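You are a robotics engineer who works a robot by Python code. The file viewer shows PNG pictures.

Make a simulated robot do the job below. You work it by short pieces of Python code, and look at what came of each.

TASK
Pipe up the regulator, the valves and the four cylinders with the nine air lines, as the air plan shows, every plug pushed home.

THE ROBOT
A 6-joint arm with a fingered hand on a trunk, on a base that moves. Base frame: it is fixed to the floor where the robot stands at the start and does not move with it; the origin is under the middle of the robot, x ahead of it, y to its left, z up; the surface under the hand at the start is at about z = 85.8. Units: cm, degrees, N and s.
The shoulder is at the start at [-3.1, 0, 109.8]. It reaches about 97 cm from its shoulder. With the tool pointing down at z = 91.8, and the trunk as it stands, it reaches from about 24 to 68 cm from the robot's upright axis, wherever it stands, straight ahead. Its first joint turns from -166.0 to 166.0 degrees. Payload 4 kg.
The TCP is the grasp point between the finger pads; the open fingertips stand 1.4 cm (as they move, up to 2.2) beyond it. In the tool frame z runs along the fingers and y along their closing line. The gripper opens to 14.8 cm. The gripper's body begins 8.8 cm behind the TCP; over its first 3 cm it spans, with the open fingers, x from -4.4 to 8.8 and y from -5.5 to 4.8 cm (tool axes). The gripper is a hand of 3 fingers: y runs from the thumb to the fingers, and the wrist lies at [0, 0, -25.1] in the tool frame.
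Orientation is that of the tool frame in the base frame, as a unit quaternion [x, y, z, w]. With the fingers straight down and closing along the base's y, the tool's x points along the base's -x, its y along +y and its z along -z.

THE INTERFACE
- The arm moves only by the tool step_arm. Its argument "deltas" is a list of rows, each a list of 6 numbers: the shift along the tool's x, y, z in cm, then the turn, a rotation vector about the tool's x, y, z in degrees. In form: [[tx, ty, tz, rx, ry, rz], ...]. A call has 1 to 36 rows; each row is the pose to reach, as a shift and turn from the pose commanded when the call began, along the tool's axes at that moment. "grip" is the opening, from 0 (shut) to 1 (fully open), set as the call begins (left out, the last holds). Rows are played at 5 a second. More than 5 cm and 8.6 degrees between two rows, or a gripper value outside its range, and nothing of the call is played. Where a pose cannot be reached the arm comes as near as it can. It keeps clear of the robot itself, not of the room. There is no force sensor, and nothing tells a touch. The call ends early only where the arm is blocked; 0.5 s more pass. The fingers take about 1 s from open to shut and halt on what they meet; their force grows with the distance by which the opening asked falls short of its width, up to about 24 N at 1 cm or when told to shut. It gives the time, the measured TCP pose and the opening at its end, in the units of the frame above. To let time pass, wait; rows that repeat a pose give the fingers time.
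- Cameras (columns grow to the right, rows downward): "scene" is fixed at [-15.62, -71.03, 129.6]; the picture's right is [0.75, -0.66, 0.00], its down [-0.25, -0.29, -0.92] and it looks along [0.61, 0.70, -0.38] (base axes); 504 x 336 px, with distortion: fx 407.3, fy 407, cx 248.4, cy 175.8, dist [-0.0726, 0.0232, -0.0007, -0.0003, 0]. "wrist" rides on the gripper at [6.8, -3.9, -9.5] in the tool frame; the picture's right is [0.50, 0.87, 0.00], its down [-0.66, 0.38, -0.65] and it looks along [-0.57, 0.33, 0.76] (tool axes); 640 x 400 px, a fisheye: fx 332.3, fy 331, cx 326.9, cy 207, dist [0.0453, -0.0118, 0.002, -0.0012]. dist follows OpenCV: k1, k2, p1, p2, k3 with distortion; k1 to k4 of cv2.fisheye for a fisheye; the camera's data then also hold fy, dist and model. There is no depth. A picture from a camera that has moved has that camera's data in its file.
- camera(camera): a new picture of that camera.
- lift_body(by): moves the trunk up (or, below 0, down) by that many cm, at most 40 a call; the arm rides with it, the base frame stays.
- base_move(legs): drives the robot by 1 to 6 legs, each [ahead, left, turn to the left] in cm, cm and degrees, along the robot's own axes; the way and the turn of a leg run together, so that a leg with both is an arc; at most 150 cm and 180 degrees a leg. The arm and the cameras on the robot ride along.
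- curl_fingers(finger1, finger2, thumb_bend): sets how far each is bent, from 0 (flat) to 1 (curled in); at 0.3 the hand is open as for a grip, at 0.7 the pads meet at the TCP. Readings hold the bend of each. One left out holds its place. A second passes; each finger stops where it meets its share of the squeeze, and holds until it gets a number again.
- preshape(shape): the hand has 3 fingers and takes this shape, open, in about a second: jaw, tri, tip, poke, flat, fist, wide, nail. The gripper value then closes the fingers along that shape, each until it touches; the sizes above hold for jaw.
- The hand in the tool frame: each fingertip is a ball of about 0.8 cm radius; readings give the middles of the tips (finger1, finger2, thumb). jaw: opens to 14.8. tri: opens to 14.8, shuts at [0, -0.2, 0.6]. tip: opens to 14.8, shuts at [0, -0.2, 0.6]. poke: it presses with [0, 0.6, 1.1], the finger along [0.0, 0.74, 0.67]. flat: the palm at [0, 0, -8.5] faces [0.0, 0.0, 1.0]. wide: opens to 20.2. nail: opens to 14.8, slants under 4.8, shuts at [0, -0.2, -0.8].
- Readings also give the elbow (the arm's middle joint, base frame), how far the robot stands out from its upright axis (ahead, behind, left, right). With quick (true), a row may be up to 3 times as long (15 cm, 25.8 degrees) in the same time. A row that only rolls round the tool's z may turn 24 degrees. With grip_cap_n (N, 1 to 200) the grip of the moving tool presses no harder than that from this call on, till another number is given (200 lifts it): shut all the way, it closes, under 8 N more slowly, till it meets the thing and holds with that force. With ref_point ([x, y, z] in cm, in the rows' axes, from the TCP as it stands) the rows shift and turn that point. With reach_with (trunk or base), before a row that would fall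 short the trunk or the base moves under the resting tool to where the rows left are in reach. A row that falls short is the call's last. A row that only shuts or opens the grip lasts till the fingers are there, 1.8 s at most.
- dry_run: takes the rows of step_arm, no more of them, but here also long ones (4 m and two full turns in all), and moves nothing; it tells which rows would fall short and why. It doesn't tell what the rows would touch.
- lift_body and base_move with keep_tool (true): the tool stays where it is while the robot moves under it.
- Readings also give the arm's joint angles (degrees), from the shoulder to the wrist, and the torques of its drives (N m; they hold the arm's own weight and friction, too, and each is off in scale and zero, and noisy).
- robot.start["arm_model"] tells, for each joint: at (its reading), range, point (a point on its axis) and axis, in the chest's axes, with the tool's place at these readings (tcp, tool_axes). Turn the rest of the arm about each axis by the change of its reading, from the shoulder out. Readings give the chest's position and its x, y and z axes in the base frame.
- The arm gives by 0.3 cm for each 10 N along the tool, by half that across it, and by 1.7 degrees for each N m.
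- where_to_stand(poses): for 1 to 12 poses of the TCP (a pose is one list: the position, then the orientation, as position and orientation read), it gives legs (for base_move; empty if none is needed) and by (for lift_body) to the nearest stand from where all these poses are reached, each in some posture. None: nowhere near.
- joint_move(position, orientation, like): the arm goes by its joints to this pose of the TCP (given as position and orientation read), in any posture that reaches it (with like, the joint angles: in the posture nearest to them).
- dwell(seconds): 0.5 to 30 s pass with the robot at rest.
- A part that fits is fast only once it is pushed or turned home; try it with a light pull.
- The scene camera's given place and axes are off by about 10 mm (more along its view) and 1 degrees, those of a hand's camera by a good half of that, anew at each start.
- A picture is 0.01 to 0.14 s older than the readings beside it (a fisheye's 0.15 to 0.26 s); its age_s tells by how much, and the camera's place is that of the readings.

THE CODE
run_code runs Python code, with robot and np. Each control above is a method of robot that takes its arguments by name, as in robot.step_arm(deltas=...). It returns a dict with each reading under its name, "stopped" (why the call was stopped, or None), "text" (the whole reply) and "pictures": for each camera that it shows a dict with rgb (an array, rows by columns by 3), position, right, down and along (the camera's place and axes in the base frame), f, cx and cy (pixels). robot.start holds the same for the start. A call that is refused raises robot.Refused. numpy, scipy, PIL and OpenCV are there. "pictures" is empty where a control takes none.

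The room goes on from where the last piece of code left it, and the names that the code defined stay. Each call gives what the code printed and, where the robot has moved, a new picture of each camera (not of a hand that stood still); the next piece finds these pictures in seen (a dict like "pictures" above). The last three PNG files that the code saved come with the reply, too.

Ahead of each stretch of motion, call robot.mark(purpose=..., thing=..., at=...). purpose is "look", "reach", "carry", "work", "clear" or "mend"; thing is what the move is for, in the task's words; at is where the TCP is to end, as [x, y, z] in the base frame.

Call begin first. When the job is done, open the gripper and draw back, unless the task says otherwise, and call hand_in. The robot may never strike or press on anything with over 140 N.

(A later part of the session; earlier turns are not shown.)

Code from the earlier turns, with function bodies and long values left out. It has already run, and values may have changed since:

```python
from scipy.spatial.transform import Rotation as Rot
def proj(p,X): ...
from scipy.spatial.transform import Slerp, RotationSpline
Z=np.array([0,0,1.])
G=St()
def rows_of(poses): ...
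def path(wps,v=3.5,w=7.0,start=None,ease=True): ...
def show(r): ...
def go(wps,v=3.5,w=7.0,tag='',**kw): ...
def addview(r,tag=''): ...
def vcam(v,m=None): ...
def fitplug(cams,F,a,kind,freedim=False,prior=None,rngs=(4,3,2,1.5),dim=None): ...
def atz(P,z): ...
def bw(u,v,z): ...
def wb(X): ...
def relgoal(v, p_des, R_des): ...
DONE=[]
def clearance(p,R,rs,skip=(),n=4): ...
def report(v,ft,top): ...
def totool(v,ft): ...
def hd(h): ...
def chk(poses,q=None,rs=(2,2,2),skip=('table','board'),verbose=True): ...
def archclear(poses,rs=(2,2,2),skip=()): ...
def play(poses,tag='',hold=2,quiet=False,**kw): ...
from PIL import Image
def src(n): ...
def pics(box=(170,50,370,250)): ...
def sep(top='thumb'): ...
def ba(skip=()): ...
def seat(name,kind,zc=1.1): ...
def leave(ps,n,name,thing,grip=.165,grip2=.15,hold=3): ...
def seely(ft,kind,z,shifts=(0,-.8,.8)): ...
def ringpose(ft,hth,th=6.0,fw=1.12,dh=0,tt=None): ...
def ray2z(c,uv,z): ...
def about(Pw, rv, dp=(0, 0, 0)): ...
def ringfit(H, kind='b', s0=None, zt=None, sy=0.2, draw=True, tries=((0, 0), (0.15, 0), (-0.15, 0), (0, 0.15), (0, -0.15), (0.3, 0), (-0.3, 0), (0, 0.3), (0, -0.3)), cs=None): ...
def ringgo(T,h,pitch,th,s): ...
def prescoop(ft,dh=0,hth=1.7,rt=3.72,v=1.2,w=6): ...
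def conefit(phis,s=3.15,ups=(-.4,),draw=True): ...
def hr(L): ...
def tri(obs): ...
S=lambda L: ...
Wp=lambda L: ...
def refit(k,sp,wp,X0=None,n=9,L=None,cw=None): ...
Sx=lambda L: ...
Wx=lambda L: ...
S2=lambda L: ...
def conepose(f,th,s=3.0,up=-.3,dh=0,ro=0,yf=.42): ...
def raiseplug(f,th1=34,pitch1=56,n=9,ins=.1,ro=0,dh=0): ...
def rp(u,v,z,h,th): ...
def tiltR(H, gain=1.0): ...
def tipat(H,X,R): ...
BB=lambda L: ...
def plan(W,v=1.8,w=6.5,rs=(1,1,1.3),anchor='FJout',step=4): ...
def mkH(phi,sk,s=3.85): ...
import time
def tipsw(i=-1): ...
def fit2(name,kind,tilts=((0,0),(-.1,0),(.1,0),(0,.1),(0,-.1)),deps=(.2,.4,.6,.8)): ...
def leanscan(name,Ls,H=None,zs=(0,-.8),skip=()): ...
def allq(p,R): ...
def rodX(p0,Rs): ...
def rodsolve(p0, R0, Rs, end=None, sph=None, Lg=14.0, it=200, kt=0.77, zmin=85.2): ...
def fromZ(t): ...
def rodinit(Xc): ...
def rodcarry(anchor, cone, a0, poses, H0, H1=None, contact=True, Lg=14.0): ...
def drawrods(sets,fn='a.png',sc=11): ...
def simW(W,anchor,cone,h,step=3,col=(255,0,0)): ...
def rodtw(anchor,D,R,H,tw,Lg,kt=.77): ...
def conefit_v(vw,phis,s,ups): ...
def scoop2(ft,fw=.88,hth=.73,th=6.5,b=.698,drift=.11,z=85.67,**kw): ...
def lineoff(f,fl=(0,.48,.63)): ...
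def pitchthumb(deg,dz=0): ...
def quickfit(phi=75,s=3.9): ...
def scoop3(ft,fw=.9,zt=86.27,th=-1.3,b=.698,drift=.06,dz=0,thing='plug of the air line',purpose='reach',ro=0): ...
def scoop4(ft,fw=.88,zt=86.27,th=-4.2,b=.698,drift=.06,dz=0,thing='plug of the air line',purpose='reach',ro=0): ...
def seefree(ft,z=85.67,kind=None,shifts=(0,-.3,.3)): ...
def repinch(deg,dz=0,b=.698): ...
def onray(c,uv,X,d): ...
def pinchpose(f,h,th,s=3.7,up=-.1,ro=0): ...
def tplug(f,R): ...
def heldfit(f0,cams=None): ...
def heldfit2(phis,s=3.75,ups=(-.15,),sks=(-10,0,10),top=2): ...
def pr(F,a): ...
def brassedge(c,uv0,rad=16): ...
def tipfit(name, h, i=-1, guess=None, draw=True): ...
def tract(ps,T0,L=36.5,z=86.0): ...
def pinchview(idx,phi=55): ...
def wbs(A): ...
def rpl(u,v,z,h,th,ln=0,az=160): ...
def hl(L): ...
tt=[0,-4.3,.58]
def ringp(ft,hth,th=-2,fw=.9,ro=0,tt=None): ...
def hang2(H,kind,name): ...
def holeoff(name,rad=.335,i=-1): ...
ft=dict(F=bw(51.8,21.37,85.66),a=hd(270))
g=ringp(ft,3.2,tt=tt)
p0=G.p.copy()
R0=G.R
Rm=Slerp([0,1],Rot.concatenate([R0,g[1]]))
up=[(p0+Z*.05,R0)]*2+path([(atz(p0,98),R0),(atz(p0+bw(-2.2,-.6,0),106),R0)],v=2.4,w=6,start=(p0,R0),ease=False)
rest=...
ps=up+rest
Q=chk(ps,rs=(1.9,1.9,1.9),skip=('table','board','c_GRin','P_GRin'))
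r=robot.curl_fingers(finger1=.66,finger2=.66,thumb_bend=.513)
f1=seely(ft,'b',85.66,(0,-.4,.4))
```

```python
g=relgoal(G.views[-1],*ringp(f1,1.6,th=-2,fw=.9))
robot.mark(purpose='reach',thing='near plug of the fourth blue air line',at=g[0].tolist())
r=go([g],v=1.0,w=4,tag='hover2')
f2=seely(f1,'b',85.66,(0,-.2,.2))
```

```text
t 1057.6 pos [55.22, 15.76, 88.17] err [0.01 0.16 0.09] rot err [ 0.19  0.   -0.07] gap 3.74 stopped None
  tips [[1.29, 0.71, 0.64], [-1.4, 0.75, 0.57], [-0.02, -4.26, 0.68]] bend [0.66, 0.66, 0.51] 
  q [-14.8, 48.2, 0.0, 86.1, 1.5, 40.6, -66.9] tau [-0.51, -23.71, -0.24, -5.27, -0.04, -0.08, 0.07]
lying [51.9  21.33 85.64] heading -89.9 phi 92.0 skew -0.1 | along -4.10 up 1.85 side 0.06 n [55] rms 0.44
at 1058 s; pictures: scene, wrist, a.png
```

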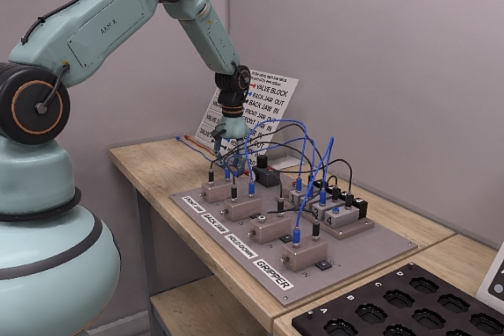

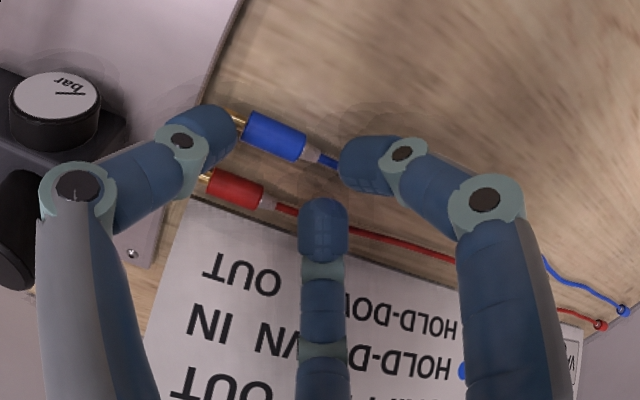

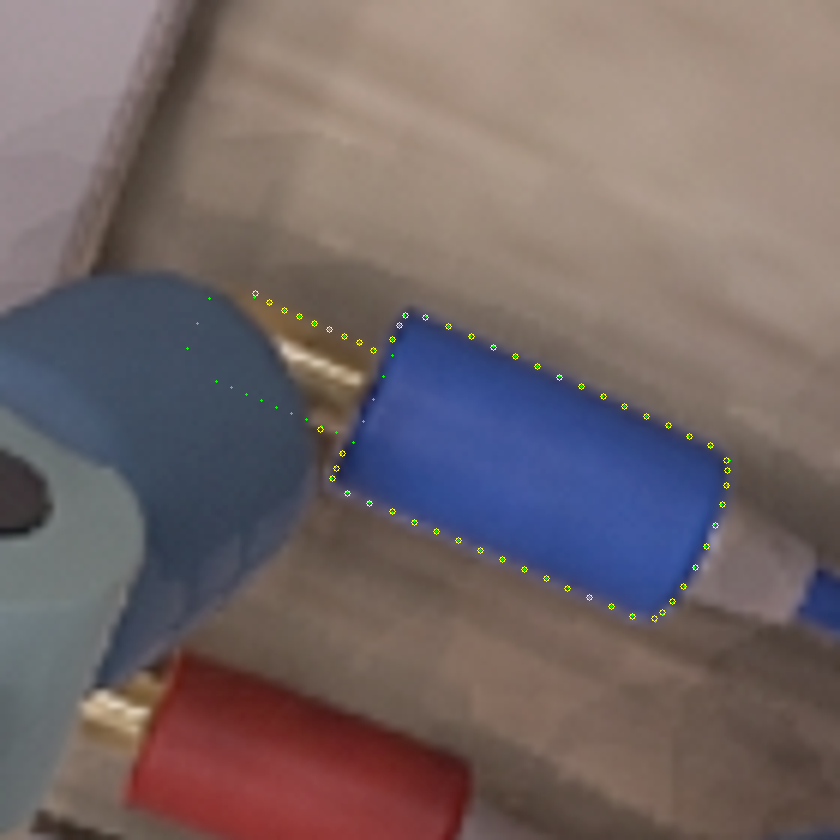

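```python
G.views[-1]['tips']=np.array(G.views[-1]['tips']); G.views[-1]['tips'][2]=[0,-4.28,.6]
f2['F']=(f2['F']*2+f1['F'])/3
fc=scoop4(f2,fw=.92,th=-1.8,b=.70,dz=0.02,thing='near plug of the fourth blue air line')
```

```text
t 1060.2 pos [55.12, 15.77, 86.99] err [-0.02  0.19 -0.03] rot err [ 0.07  0.16 -0.18] gap 3.46 stopped None
  tips [[0.9, 0.52, 0.68], [-0.91, 0.51, 0.66], [-0.04, -4.36, 0.38]] bend [0.69, 0.69, 0.48] 
  q [-14.9, 49.5, 0.0, 85.7, 1.0, 40.2, -66.3] tau [-0.01, -23.08, -0.07, -5.72, 0.05, -0.07, 0.03]
sep 1.81 [86.32 86.34 86.47]
phi 81.5 skew -2.7 | along -3.97 up -0.05 side 0.06 n [50] rms 0.47 axis pt [ 0.01 -0.46  0.76]
at 1060 s; pictures: scene, wrist, a.png
```

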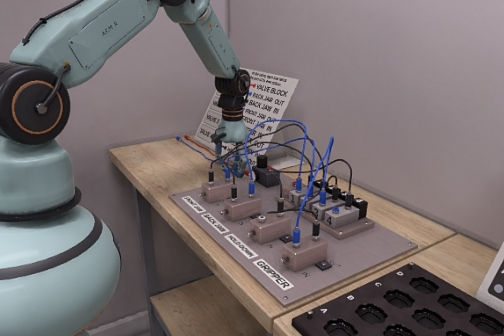

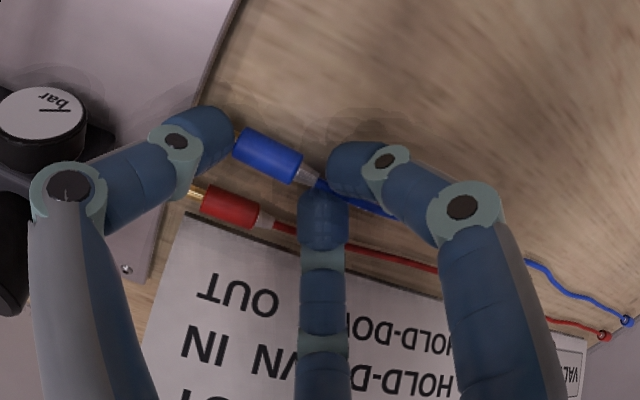

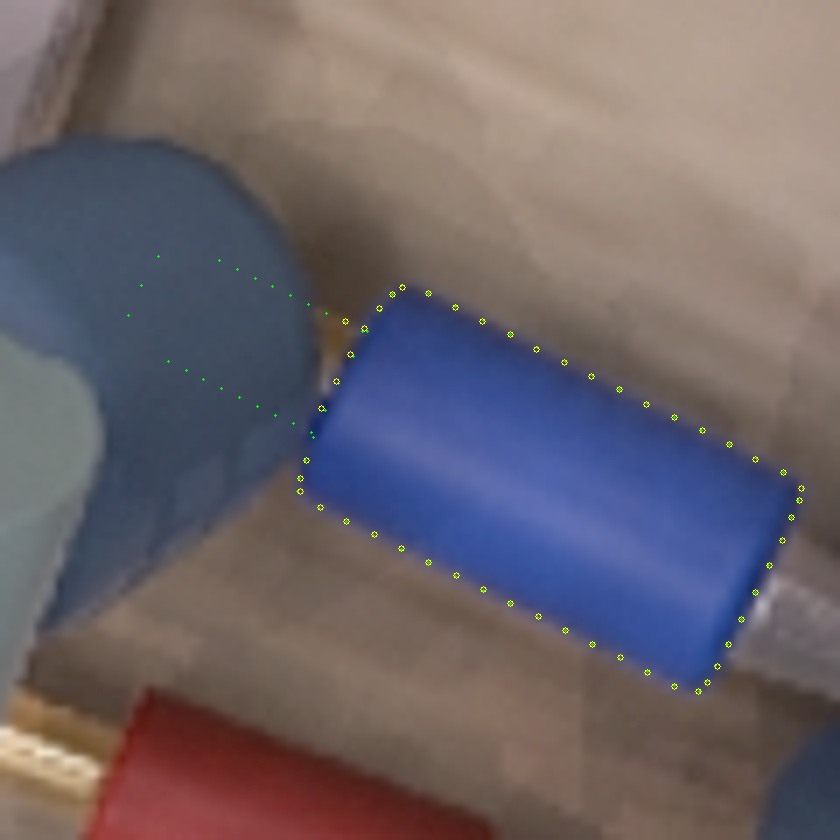

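```python
print([ (i,v['tag']) for i,v in enumerate(G.views) if v['tag']=='scoop'][-4:])
isc=[i for i,v in enumerate(G.views) if v['tag']=='scoop']
pinchview(isc[-3:],phi=78); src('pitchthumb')
```

```text
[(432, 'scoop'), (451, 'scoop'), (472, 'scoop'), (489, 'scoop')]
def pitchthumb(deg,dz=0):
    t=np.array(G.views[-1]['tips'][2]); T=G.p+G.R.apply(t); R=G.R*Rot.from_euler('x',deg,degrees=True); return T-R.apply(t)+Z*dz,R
at 1060 s; pictures: a.png
```

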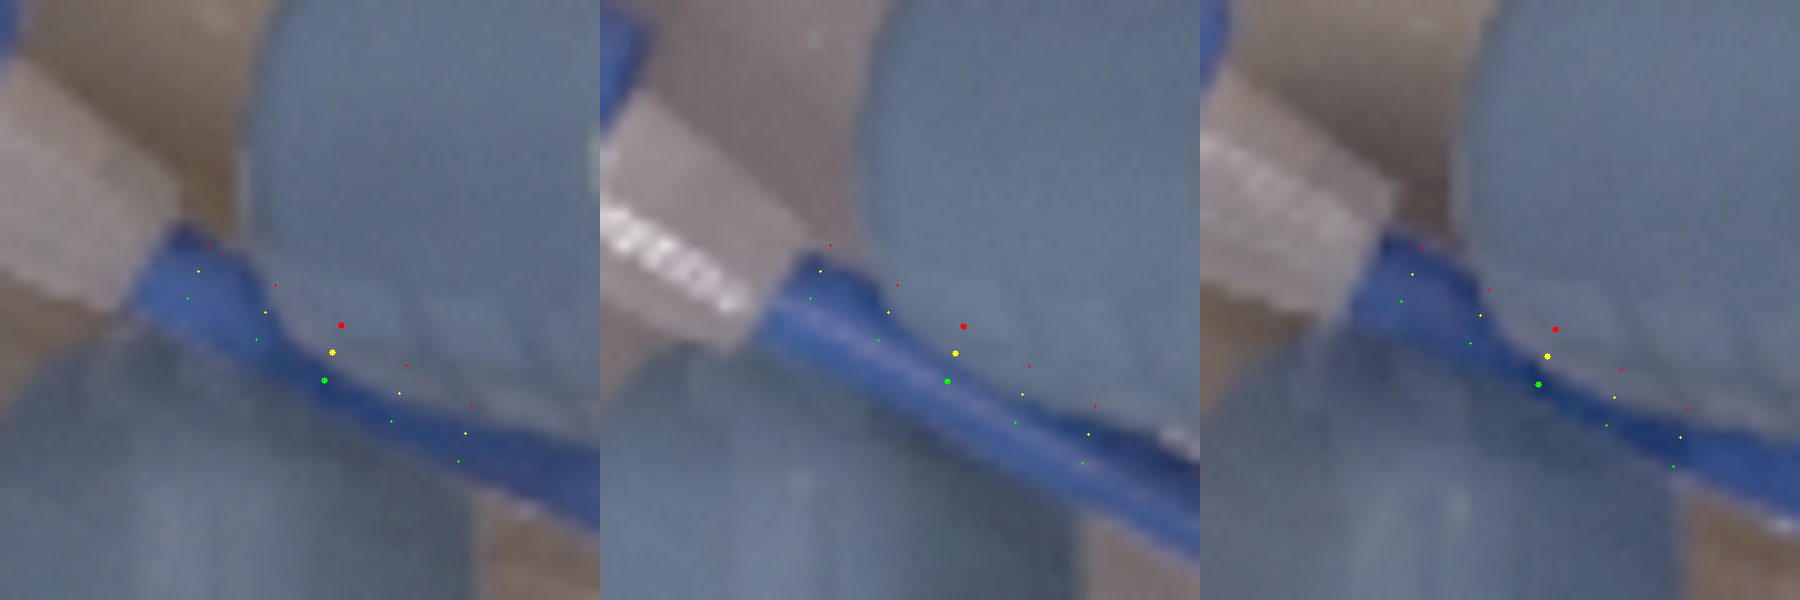

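```python
robot.mark(purpose='reach',thing='near plug of the fourth blue air line (deeper pinch)',at=pitchthumb(2.8,-.02)[0].tolist())
fc=repinch(2.8,dz=-.02,b=.70)
Image.open('a.png').save('b.png')
pinchview([451,472,-1],phi=78)
```

```text
t 1063.6 pos [54.99, 15.7, 86.83] err [-0.15  0.1   0.05] rot err [-0.01  0.16 -0.19] gap 3.19 stopped None
  tips [[0.74, 0.4, 0.6], [-0.55, 0.39, 0.44], [-0.05, -4.26, 0.55]] bend [0.69, 0.71, 0.51] 
  q [-16.1, 50.3, 0.0, 84.3, -3.3, 42.0, -61.9] tau [-0.2, -23.44, -0.22, -5.55, -0.11, 0.02, 0.03]
sep 1.3 [86.16 86.32 86.31]
phi 95.7 skew -8.8 | along -3.48 up 0.83 side -0.04 n [47] rms 0.55 axis pt [-0.02 -0.16  1.3 ]
at 1064 s; pictures: scene, wrist, b.png, a.png
```

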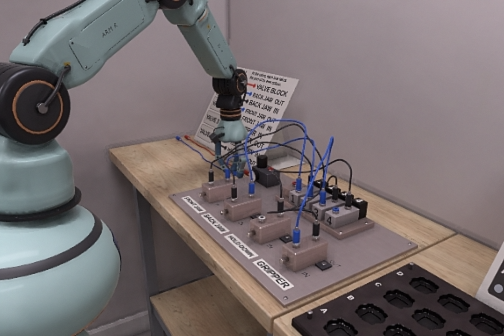

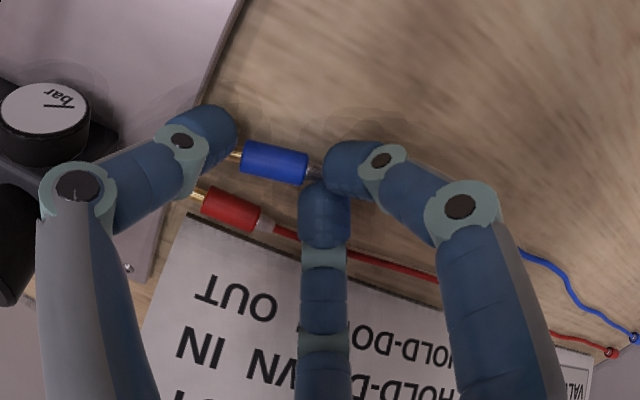

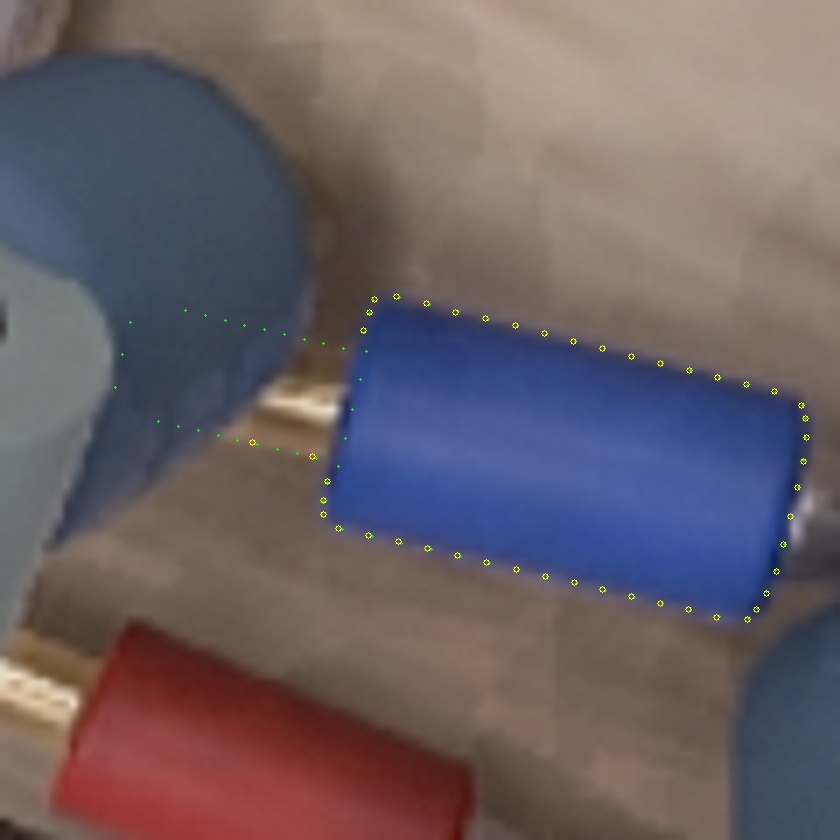

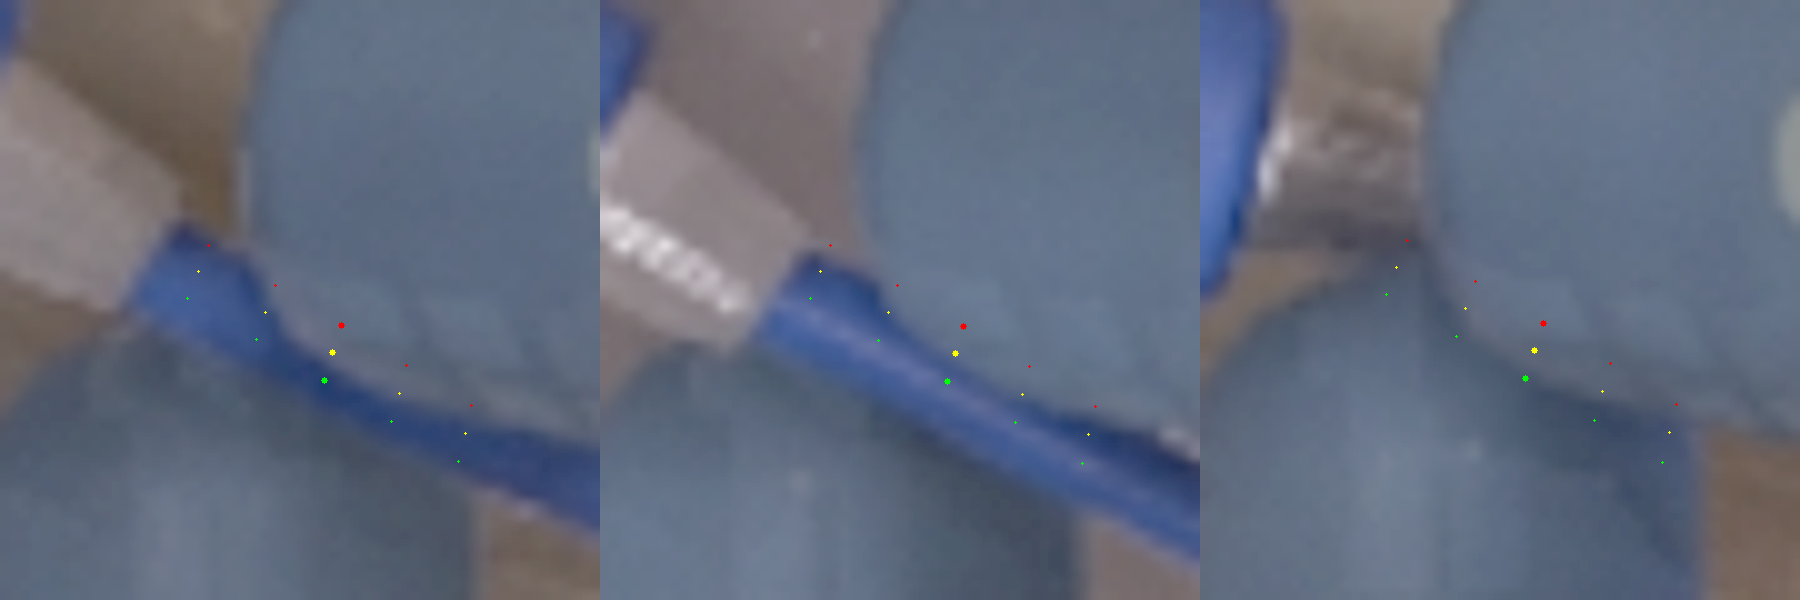

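```python
fl_=seely(dict(F=bw(52.3,21.6,85.66),a=hd(279)),'b',85.66,(0,-.3,.3))
```

```text
lying [52.3  21.55 85.71] heading -76.5 phi 89.2 skew -13.5 | along -3.52 up 0.55 side 0.17 n [53] rms 0.42
at 1064 s; pictures: a.png
```

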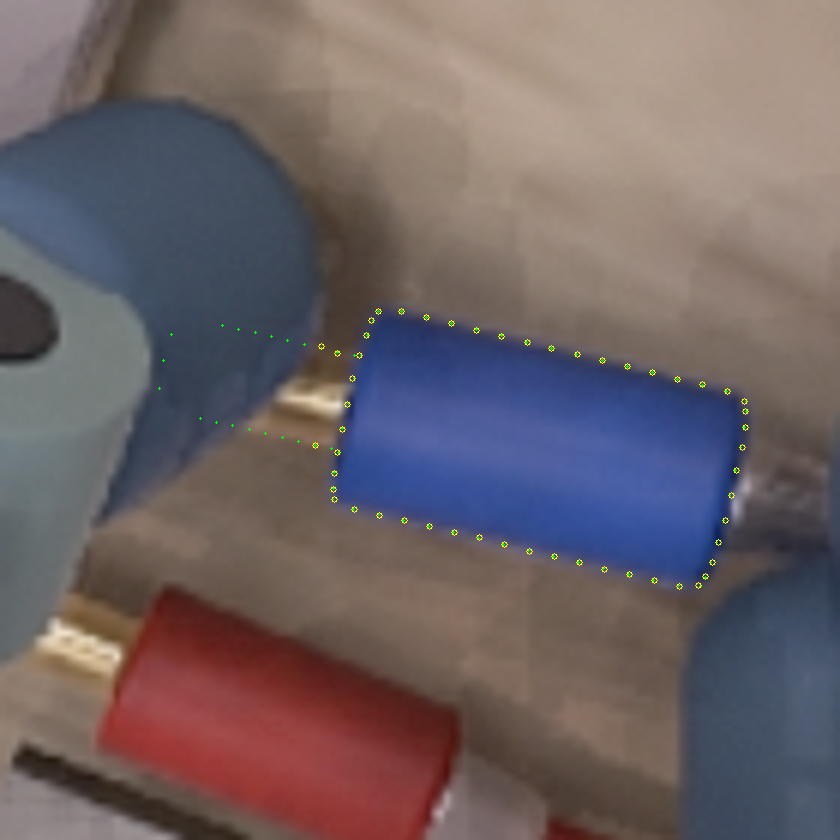

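```python
robot.mark(purpose='mend',thing='near plug of the fourth blue air line (missed pinch)',at=(G.p+Z*1.3).tolist())
r=robot.curl_fingers(finger1=.66,finger2=.66)
g=relgoal(G.views[-1],*ringp(dict(F=fl_['F'],a=hd(281)),1.6,th=-2,fw=.9,tt=tt))
r=go([(G.p+Z*.8,G.R),g],v=.8,w=4,tag='hover2')
f2=seely(fl_,'b',85.66,(0,-.2,.2))
```

```text
t 1066.1 pos [55.19, 16.0, 88.04] err [ 0.1   0.16 -0.01] rot err [-0.06  0.39 -0.12] gap 3.69 stopped None
  tips [[1.33, 0.69, 0.69], [-1.28, 0.82, 0.56], [-0.05, -4.26, 0.55]] bend [0.66, 0.66, 0.51] 
  q [-15.1, 48.4, 0.0, 85.6, 1.2, 41.5, -77.4] tau [-0.17, -22.79, 0.2, -5.75, -0.04, -0.01, 0.07]
lying [52.36 21.55 85.6 ] heading -79.7 phi 91.5 skew 0.7 | along -4.19 up 1.79 side -0.06 n [55] rms 0.50
at 1066 s; pictures: scene, wrist, a.png
```

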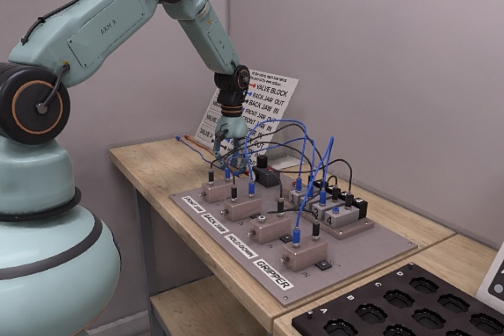

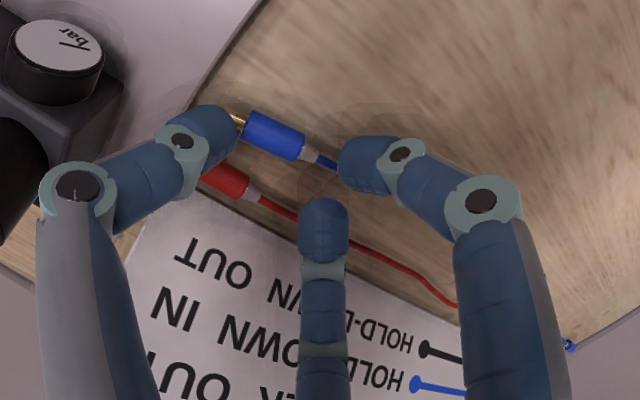

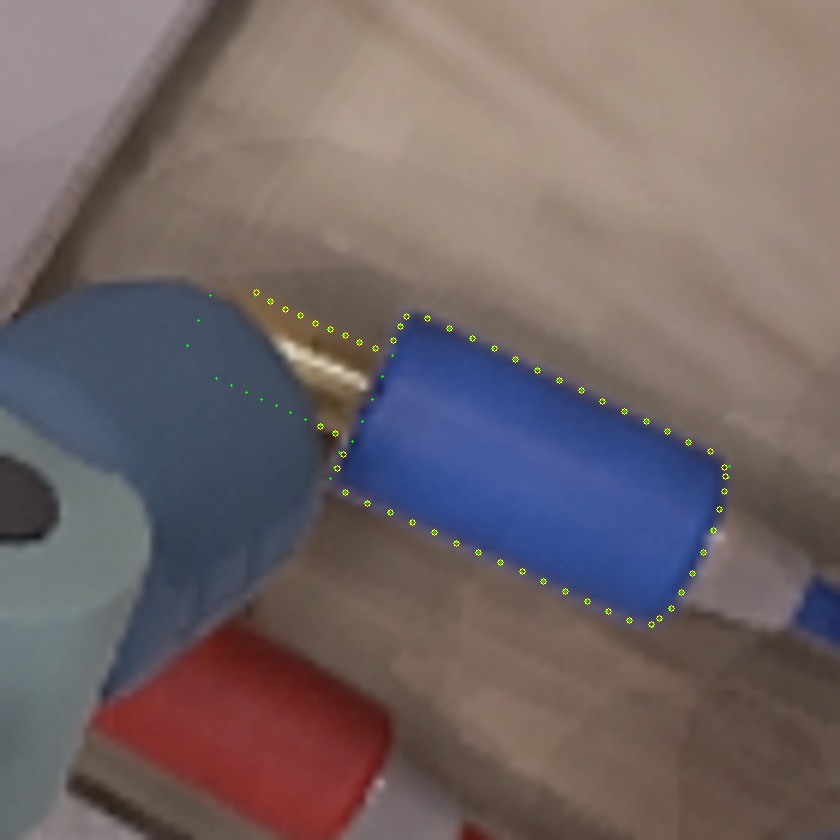

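```python
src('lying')
def zscan(i,f,zs,kind='b'):
    v=G.views[i]; c=vcam(v); out=[]
    for z in zs:
        F=ray2z(c,proj(c,f['F']-f['a']*1.1),z)+f['a']*1.1
        g=fitplug([c],F,f['a'],kind,prior=lambda F,a:np.r_[np.repeat((F[2]-z)/.005,2),np.repeat(a[2]/.005,2)],rngs=(3,2,1.5))
        gt=totool(v,g); print(z,g['n'],'%.3f'%g['rms'],wb(g['F']),report(v,gt,'thumb'))
zscan(-1,f2,(85.3,85.4,85.5,85.6,85.7))
print([(i,v['tag']) for i,v in enumerate(G.views)][-24:])
zscan(471,dict(F=bw(53.82,-25.61,86.46),a=hd(214.2)),(86.2,86.3,86.4,86.5,86.6))
```

```text
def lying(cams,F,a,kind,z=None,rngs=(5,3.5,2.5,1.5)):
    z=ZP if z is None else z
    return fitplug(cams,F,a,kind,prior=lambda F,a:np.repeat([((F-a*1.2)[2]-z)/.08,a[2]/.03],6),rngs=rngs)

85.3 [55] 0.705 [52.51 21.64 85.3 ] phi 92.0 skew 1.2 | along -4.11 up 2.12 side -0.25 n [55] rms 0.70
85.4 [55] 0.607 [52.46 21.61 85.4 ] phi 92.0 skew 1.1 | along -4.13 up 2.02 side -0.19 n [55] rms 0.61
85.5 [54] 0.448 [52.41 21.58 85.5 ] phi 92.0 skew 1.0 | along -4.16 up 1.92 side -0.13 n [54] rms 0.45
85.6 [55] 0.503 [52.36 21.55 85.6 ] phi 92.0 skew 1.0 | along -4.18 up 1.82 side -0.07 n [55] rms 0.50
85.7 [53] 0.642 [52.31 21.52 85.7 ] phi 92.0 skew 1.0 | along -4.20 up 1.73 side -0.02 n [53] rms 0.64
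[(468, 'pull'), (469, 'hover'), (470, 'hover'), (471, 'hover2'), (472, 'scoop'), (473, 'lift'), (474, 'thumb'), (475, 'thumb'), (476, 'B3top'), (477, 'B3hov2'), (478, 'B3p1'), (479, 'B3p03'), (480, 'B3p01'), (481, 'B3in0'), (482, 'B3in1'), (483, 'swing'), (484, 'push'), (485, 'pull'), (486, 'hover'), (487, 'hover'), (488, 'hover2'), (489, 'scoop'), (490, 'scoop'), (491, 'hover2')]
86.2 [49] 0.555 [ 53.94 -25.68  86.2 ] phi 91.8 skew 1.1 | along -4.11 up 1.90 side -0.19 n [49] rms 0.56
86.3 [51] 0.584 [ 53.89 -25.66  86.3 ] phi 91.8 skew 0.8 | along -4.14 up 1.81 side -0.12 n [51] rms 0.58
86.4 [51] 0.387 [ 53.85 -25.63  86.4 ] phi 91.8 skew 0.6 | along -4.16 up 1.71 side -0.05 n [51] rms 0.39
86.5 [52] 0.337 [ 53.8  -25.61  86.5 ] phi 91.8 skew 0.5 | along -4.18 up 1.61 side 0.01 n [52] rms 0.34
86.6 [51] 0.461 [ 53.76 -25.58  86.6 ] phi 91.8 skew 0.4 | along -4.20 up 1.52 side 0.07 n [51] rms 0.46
at 1066 s; pictures: none, as the robot has not moved
```

```python
G.views[-1]['tips']=np.array(G.views[-1]['tips']); G.views[-1]['tips'][2]=[0,-4.3,.58]
f3=dict(F=bw(52.40,21.57,85.53),a=hd(280))
fc=scoop4(f3,fw=1.02,th=-1.6,b=.70,dz=-.13,thing='near plug of the fourth blue air line',purpose='mend')
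Image.open('a.png').save('b.png')
pinchview([451,472,-1],phi=78)
```

```text
t 1068.2 pos [55.04, 15.79, 86.99] err [-0.08  0.09  0.12] rot err [-0.13 -0.18 -0.13] gap 3.34 stopped None
  tips [[0.73, 0.49, 0.7], [-0.94, 0.51, 0.71], [-0.05, -4.35, 0.79]] bend [0.69, 0.68, 0.52] 
  q [-15.2, 49.4, 0.0, 85.8, 0.4, 40.0, -75.6] tau [-0.7, -21.17, 0.01, -4.68, 0.03, 0.05, 0.05]
sep 1.67 [86.23 86.23 86.02]
phi 78.0 skew 0.4 | along -3.86 up -0.29 side 0.08 n [47] rms 0.48 axis pt [-0.02 -0.41  0.6 ]
at 1068 s; pictures: scene, wrist, b.png, a.png
```

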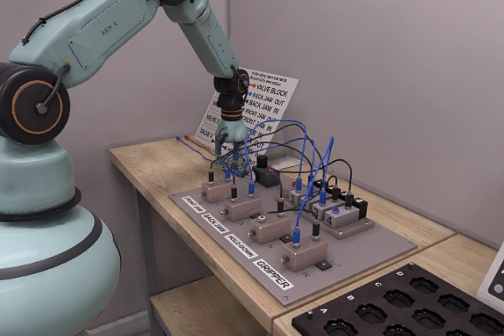

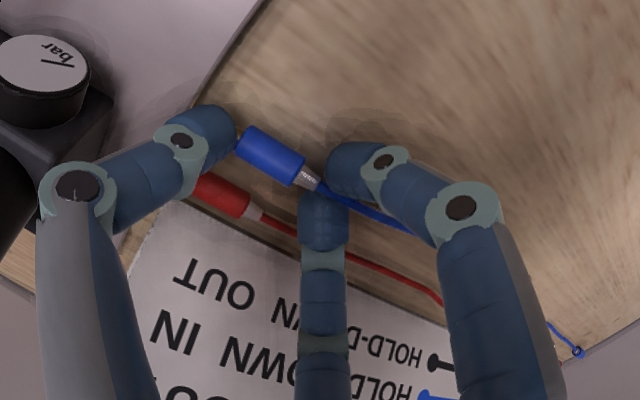

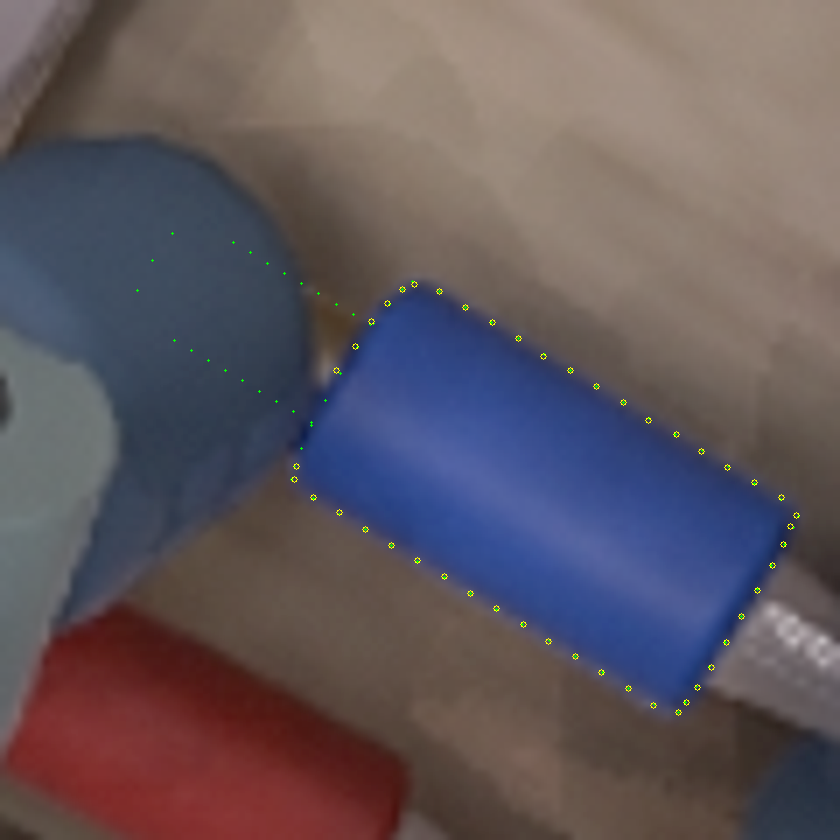

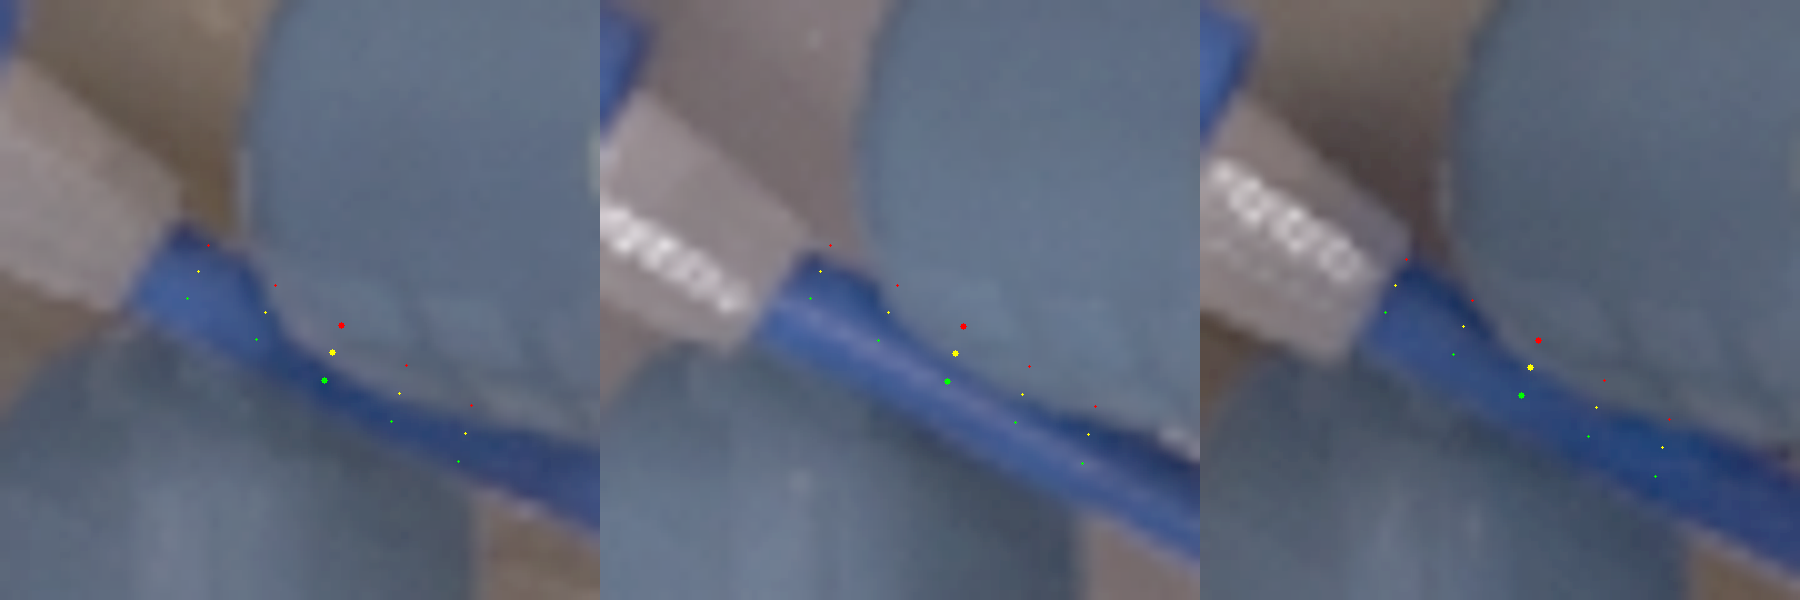

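```python
g=(G.p+bw(-.6,.4,4.5),G.R)
robot.mark(purpose='carry',thing='near plug of the fourth blue air line',at=g[0].tolist())
r=go([g],v=1.2,tag='lift',hold=1)
r=robot.curl_fingers(thumb_bend=.635); r=robot.curl_fingers(finger1=.703,finger2=.703,thumb_bend=.668); G.r=r; time.sleep(.6); addview(r,'thumb'); show(r); print(sep())
Hh=heldfit2([40,48,56],s=3.9,ups=(-.2,),sks=(-8,0,8))
Image.open('a.png').save('b.png')
pinchview([453,475,-1])
```

```text
t 1069.6 pos [54.57, 16.4, 91.21] err [-0.02  0.21 -0.16] rot err [-0.02 -0.06 -0.13] gap 3.4 stopped None
  tips [[0.73, 0.49, 0.7], [-0.94, 0.51, 0.71], [0.01, -4.28, 0.61]] bend [0.69, 0.69, 0.51] 
  q [-15.9, 44.5, 0.0, 87.2, 0.5, 43.5, -75.0] tau [0.17, -22.45, -0.31, -5.85, 0.03, 0.03, 0.02]
t 1071.8 pos [54.58, 16.39, 91.18] err [-0.01  0.2  -0.19] rot err [-0.02 -0.06 -0.13] gap 1.14 stopped None
  tips [[0.9, 0.49, 0.7], [-0.94, 0.51, 0.71], [0.03, -2.01, 0.6]] bend [0.69, 0.69, 0.64] 
  q [-15.9, 44.5, 0.0, 87.1, 0.5, 43.5, -75.0] tau [-0.34, -22.74, -0.08, -5.94, -0.04, -0.06, 0.04]
1.84
phi 43.9 skew -3.8 | along -4.00 up -0.09 side 0.03 n [38] rms 0.21
phi 44.1 skew -3.5 | along -3.97 up -0.11 side 0.04 n [39] rms 0.30
at 1073 s; pictures: scene, wrist, b.png, a.png
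```

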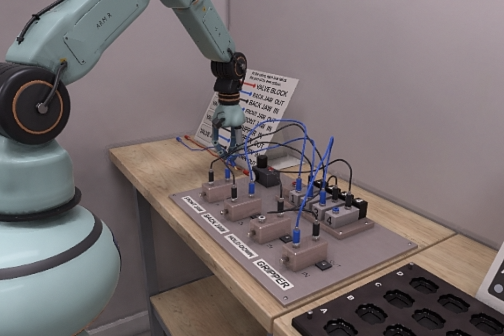

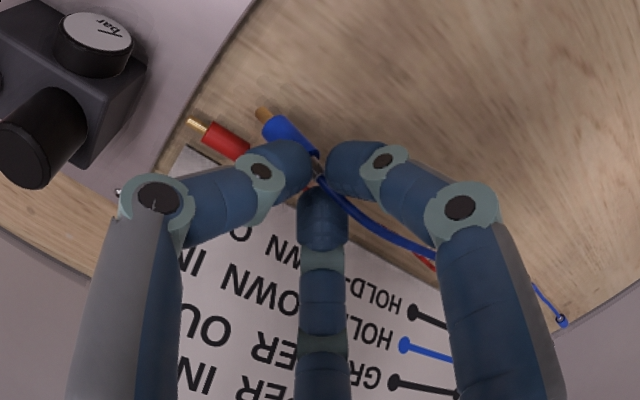

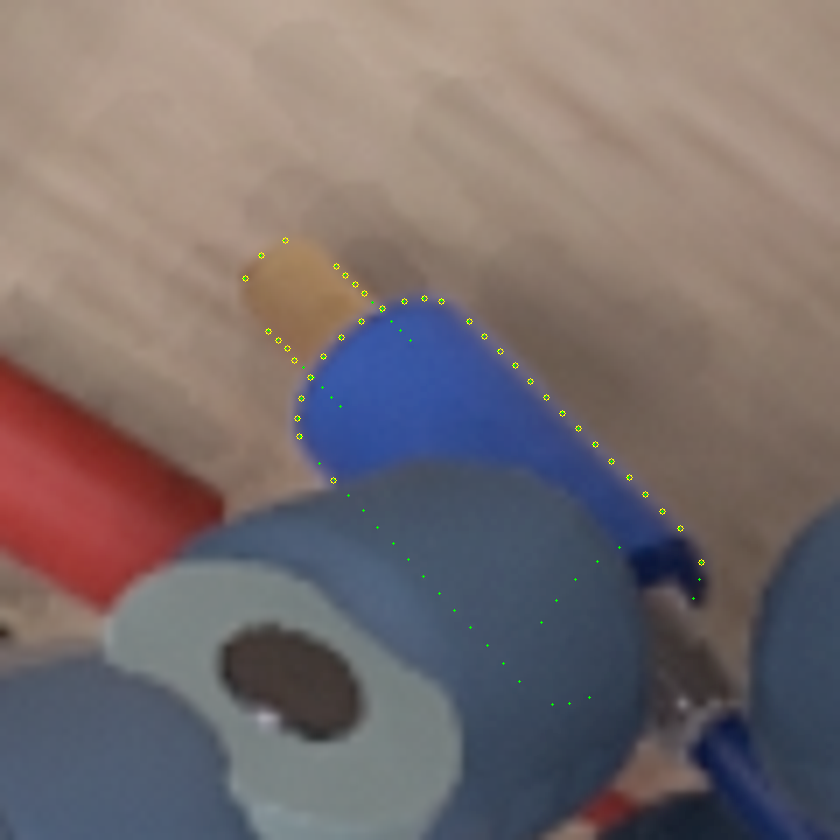

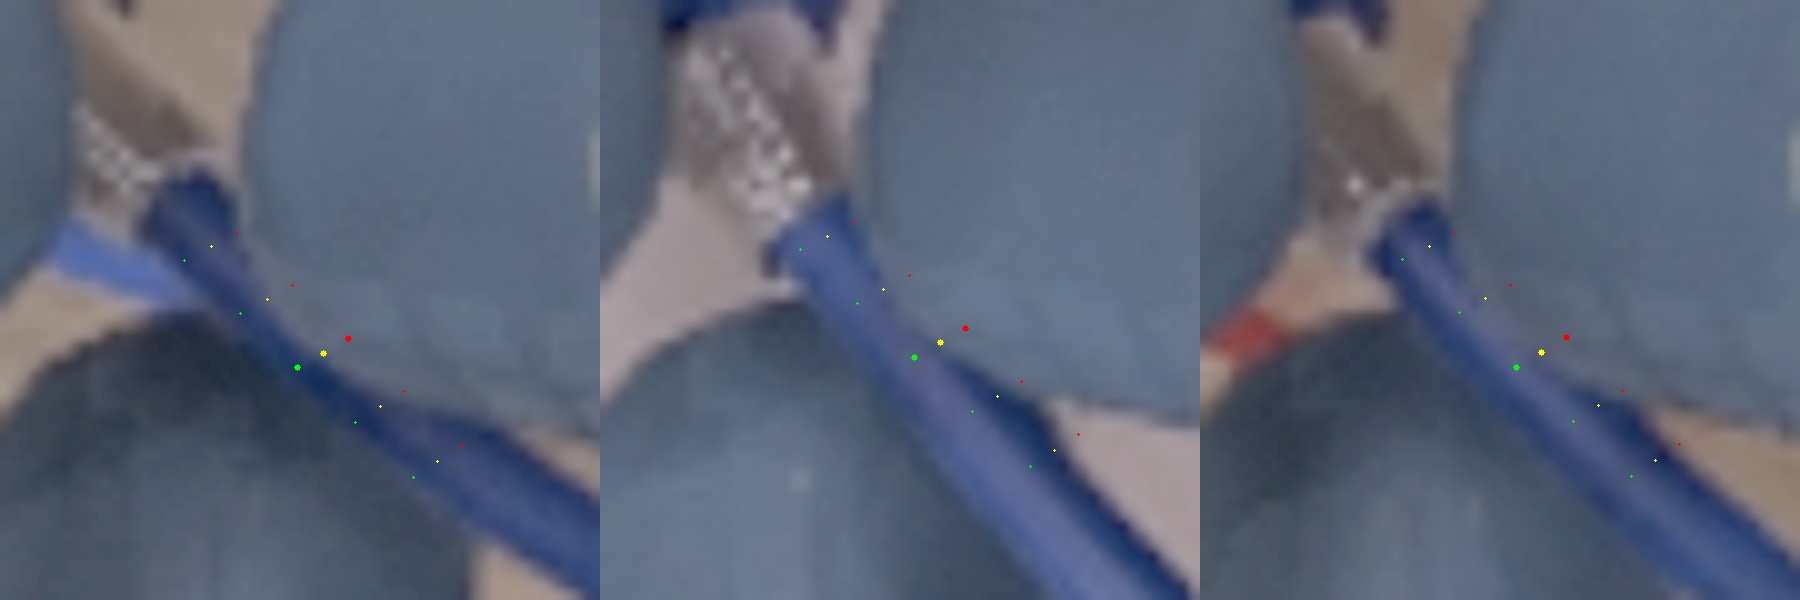

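```python
Hc=Hh
W1=[(49.5,26.5,100,279,0,0),(46,28,115,277,8,4),(43.5,27,129,276,14,12),(43,24,137,277,17,20)]
ps=path(hl(W1),v=2.2,w=5); Q=chk(ps,rs=(1,1,1.3)); print(robot.dry_run(deltas=rows_of(ps))['text'][:200])
robot.mark(purpose='carry',thing='fourth blue air line',at=ps[-1][0].tolist())
r=play(ps,'B4up')
print(sep()); pinchview([453,-2,-1]); pics((130,0,400,280))
```

```text
rows 23 end q [-37.  14.   0.  65. -34.  99. -53.] min margin [127.  75.  99.  59. 130.  16.  97.] min q6 45 max step 3 err 0.02 clear ((4.32, 'f2.0', 'sign'), 0)
every row is in reach
fingertips at the last pose, as now bent (base frame): [[45.7, 16.6, 136.7], [47.4, 16.6, 137.2], [46.2, 14.8, 137.9]]
t 1078.3 pos [46.19, 16.35, 137.88] err [ 0.04 -0.    0.16] rot err [0.22 0.23 0.02] gap 0.67 stopped None
  tips [[0.9, 0.49, 0.7], [-0.94, 0.51, 0.71], [-0.02, -1.45, 0.57]] bend [0.69, 0.68, 0.66] 
  q [-36.7, 14.5, 0.0, 64.7, -34.1, 99.4, -53.2] tau [-0.57, -14.99, -0.17, -7.25, -0.67, -0.04, 0.03]
1.84
at 1079 s; pictures: scene, wrist, a.png, w.png, s.png
```

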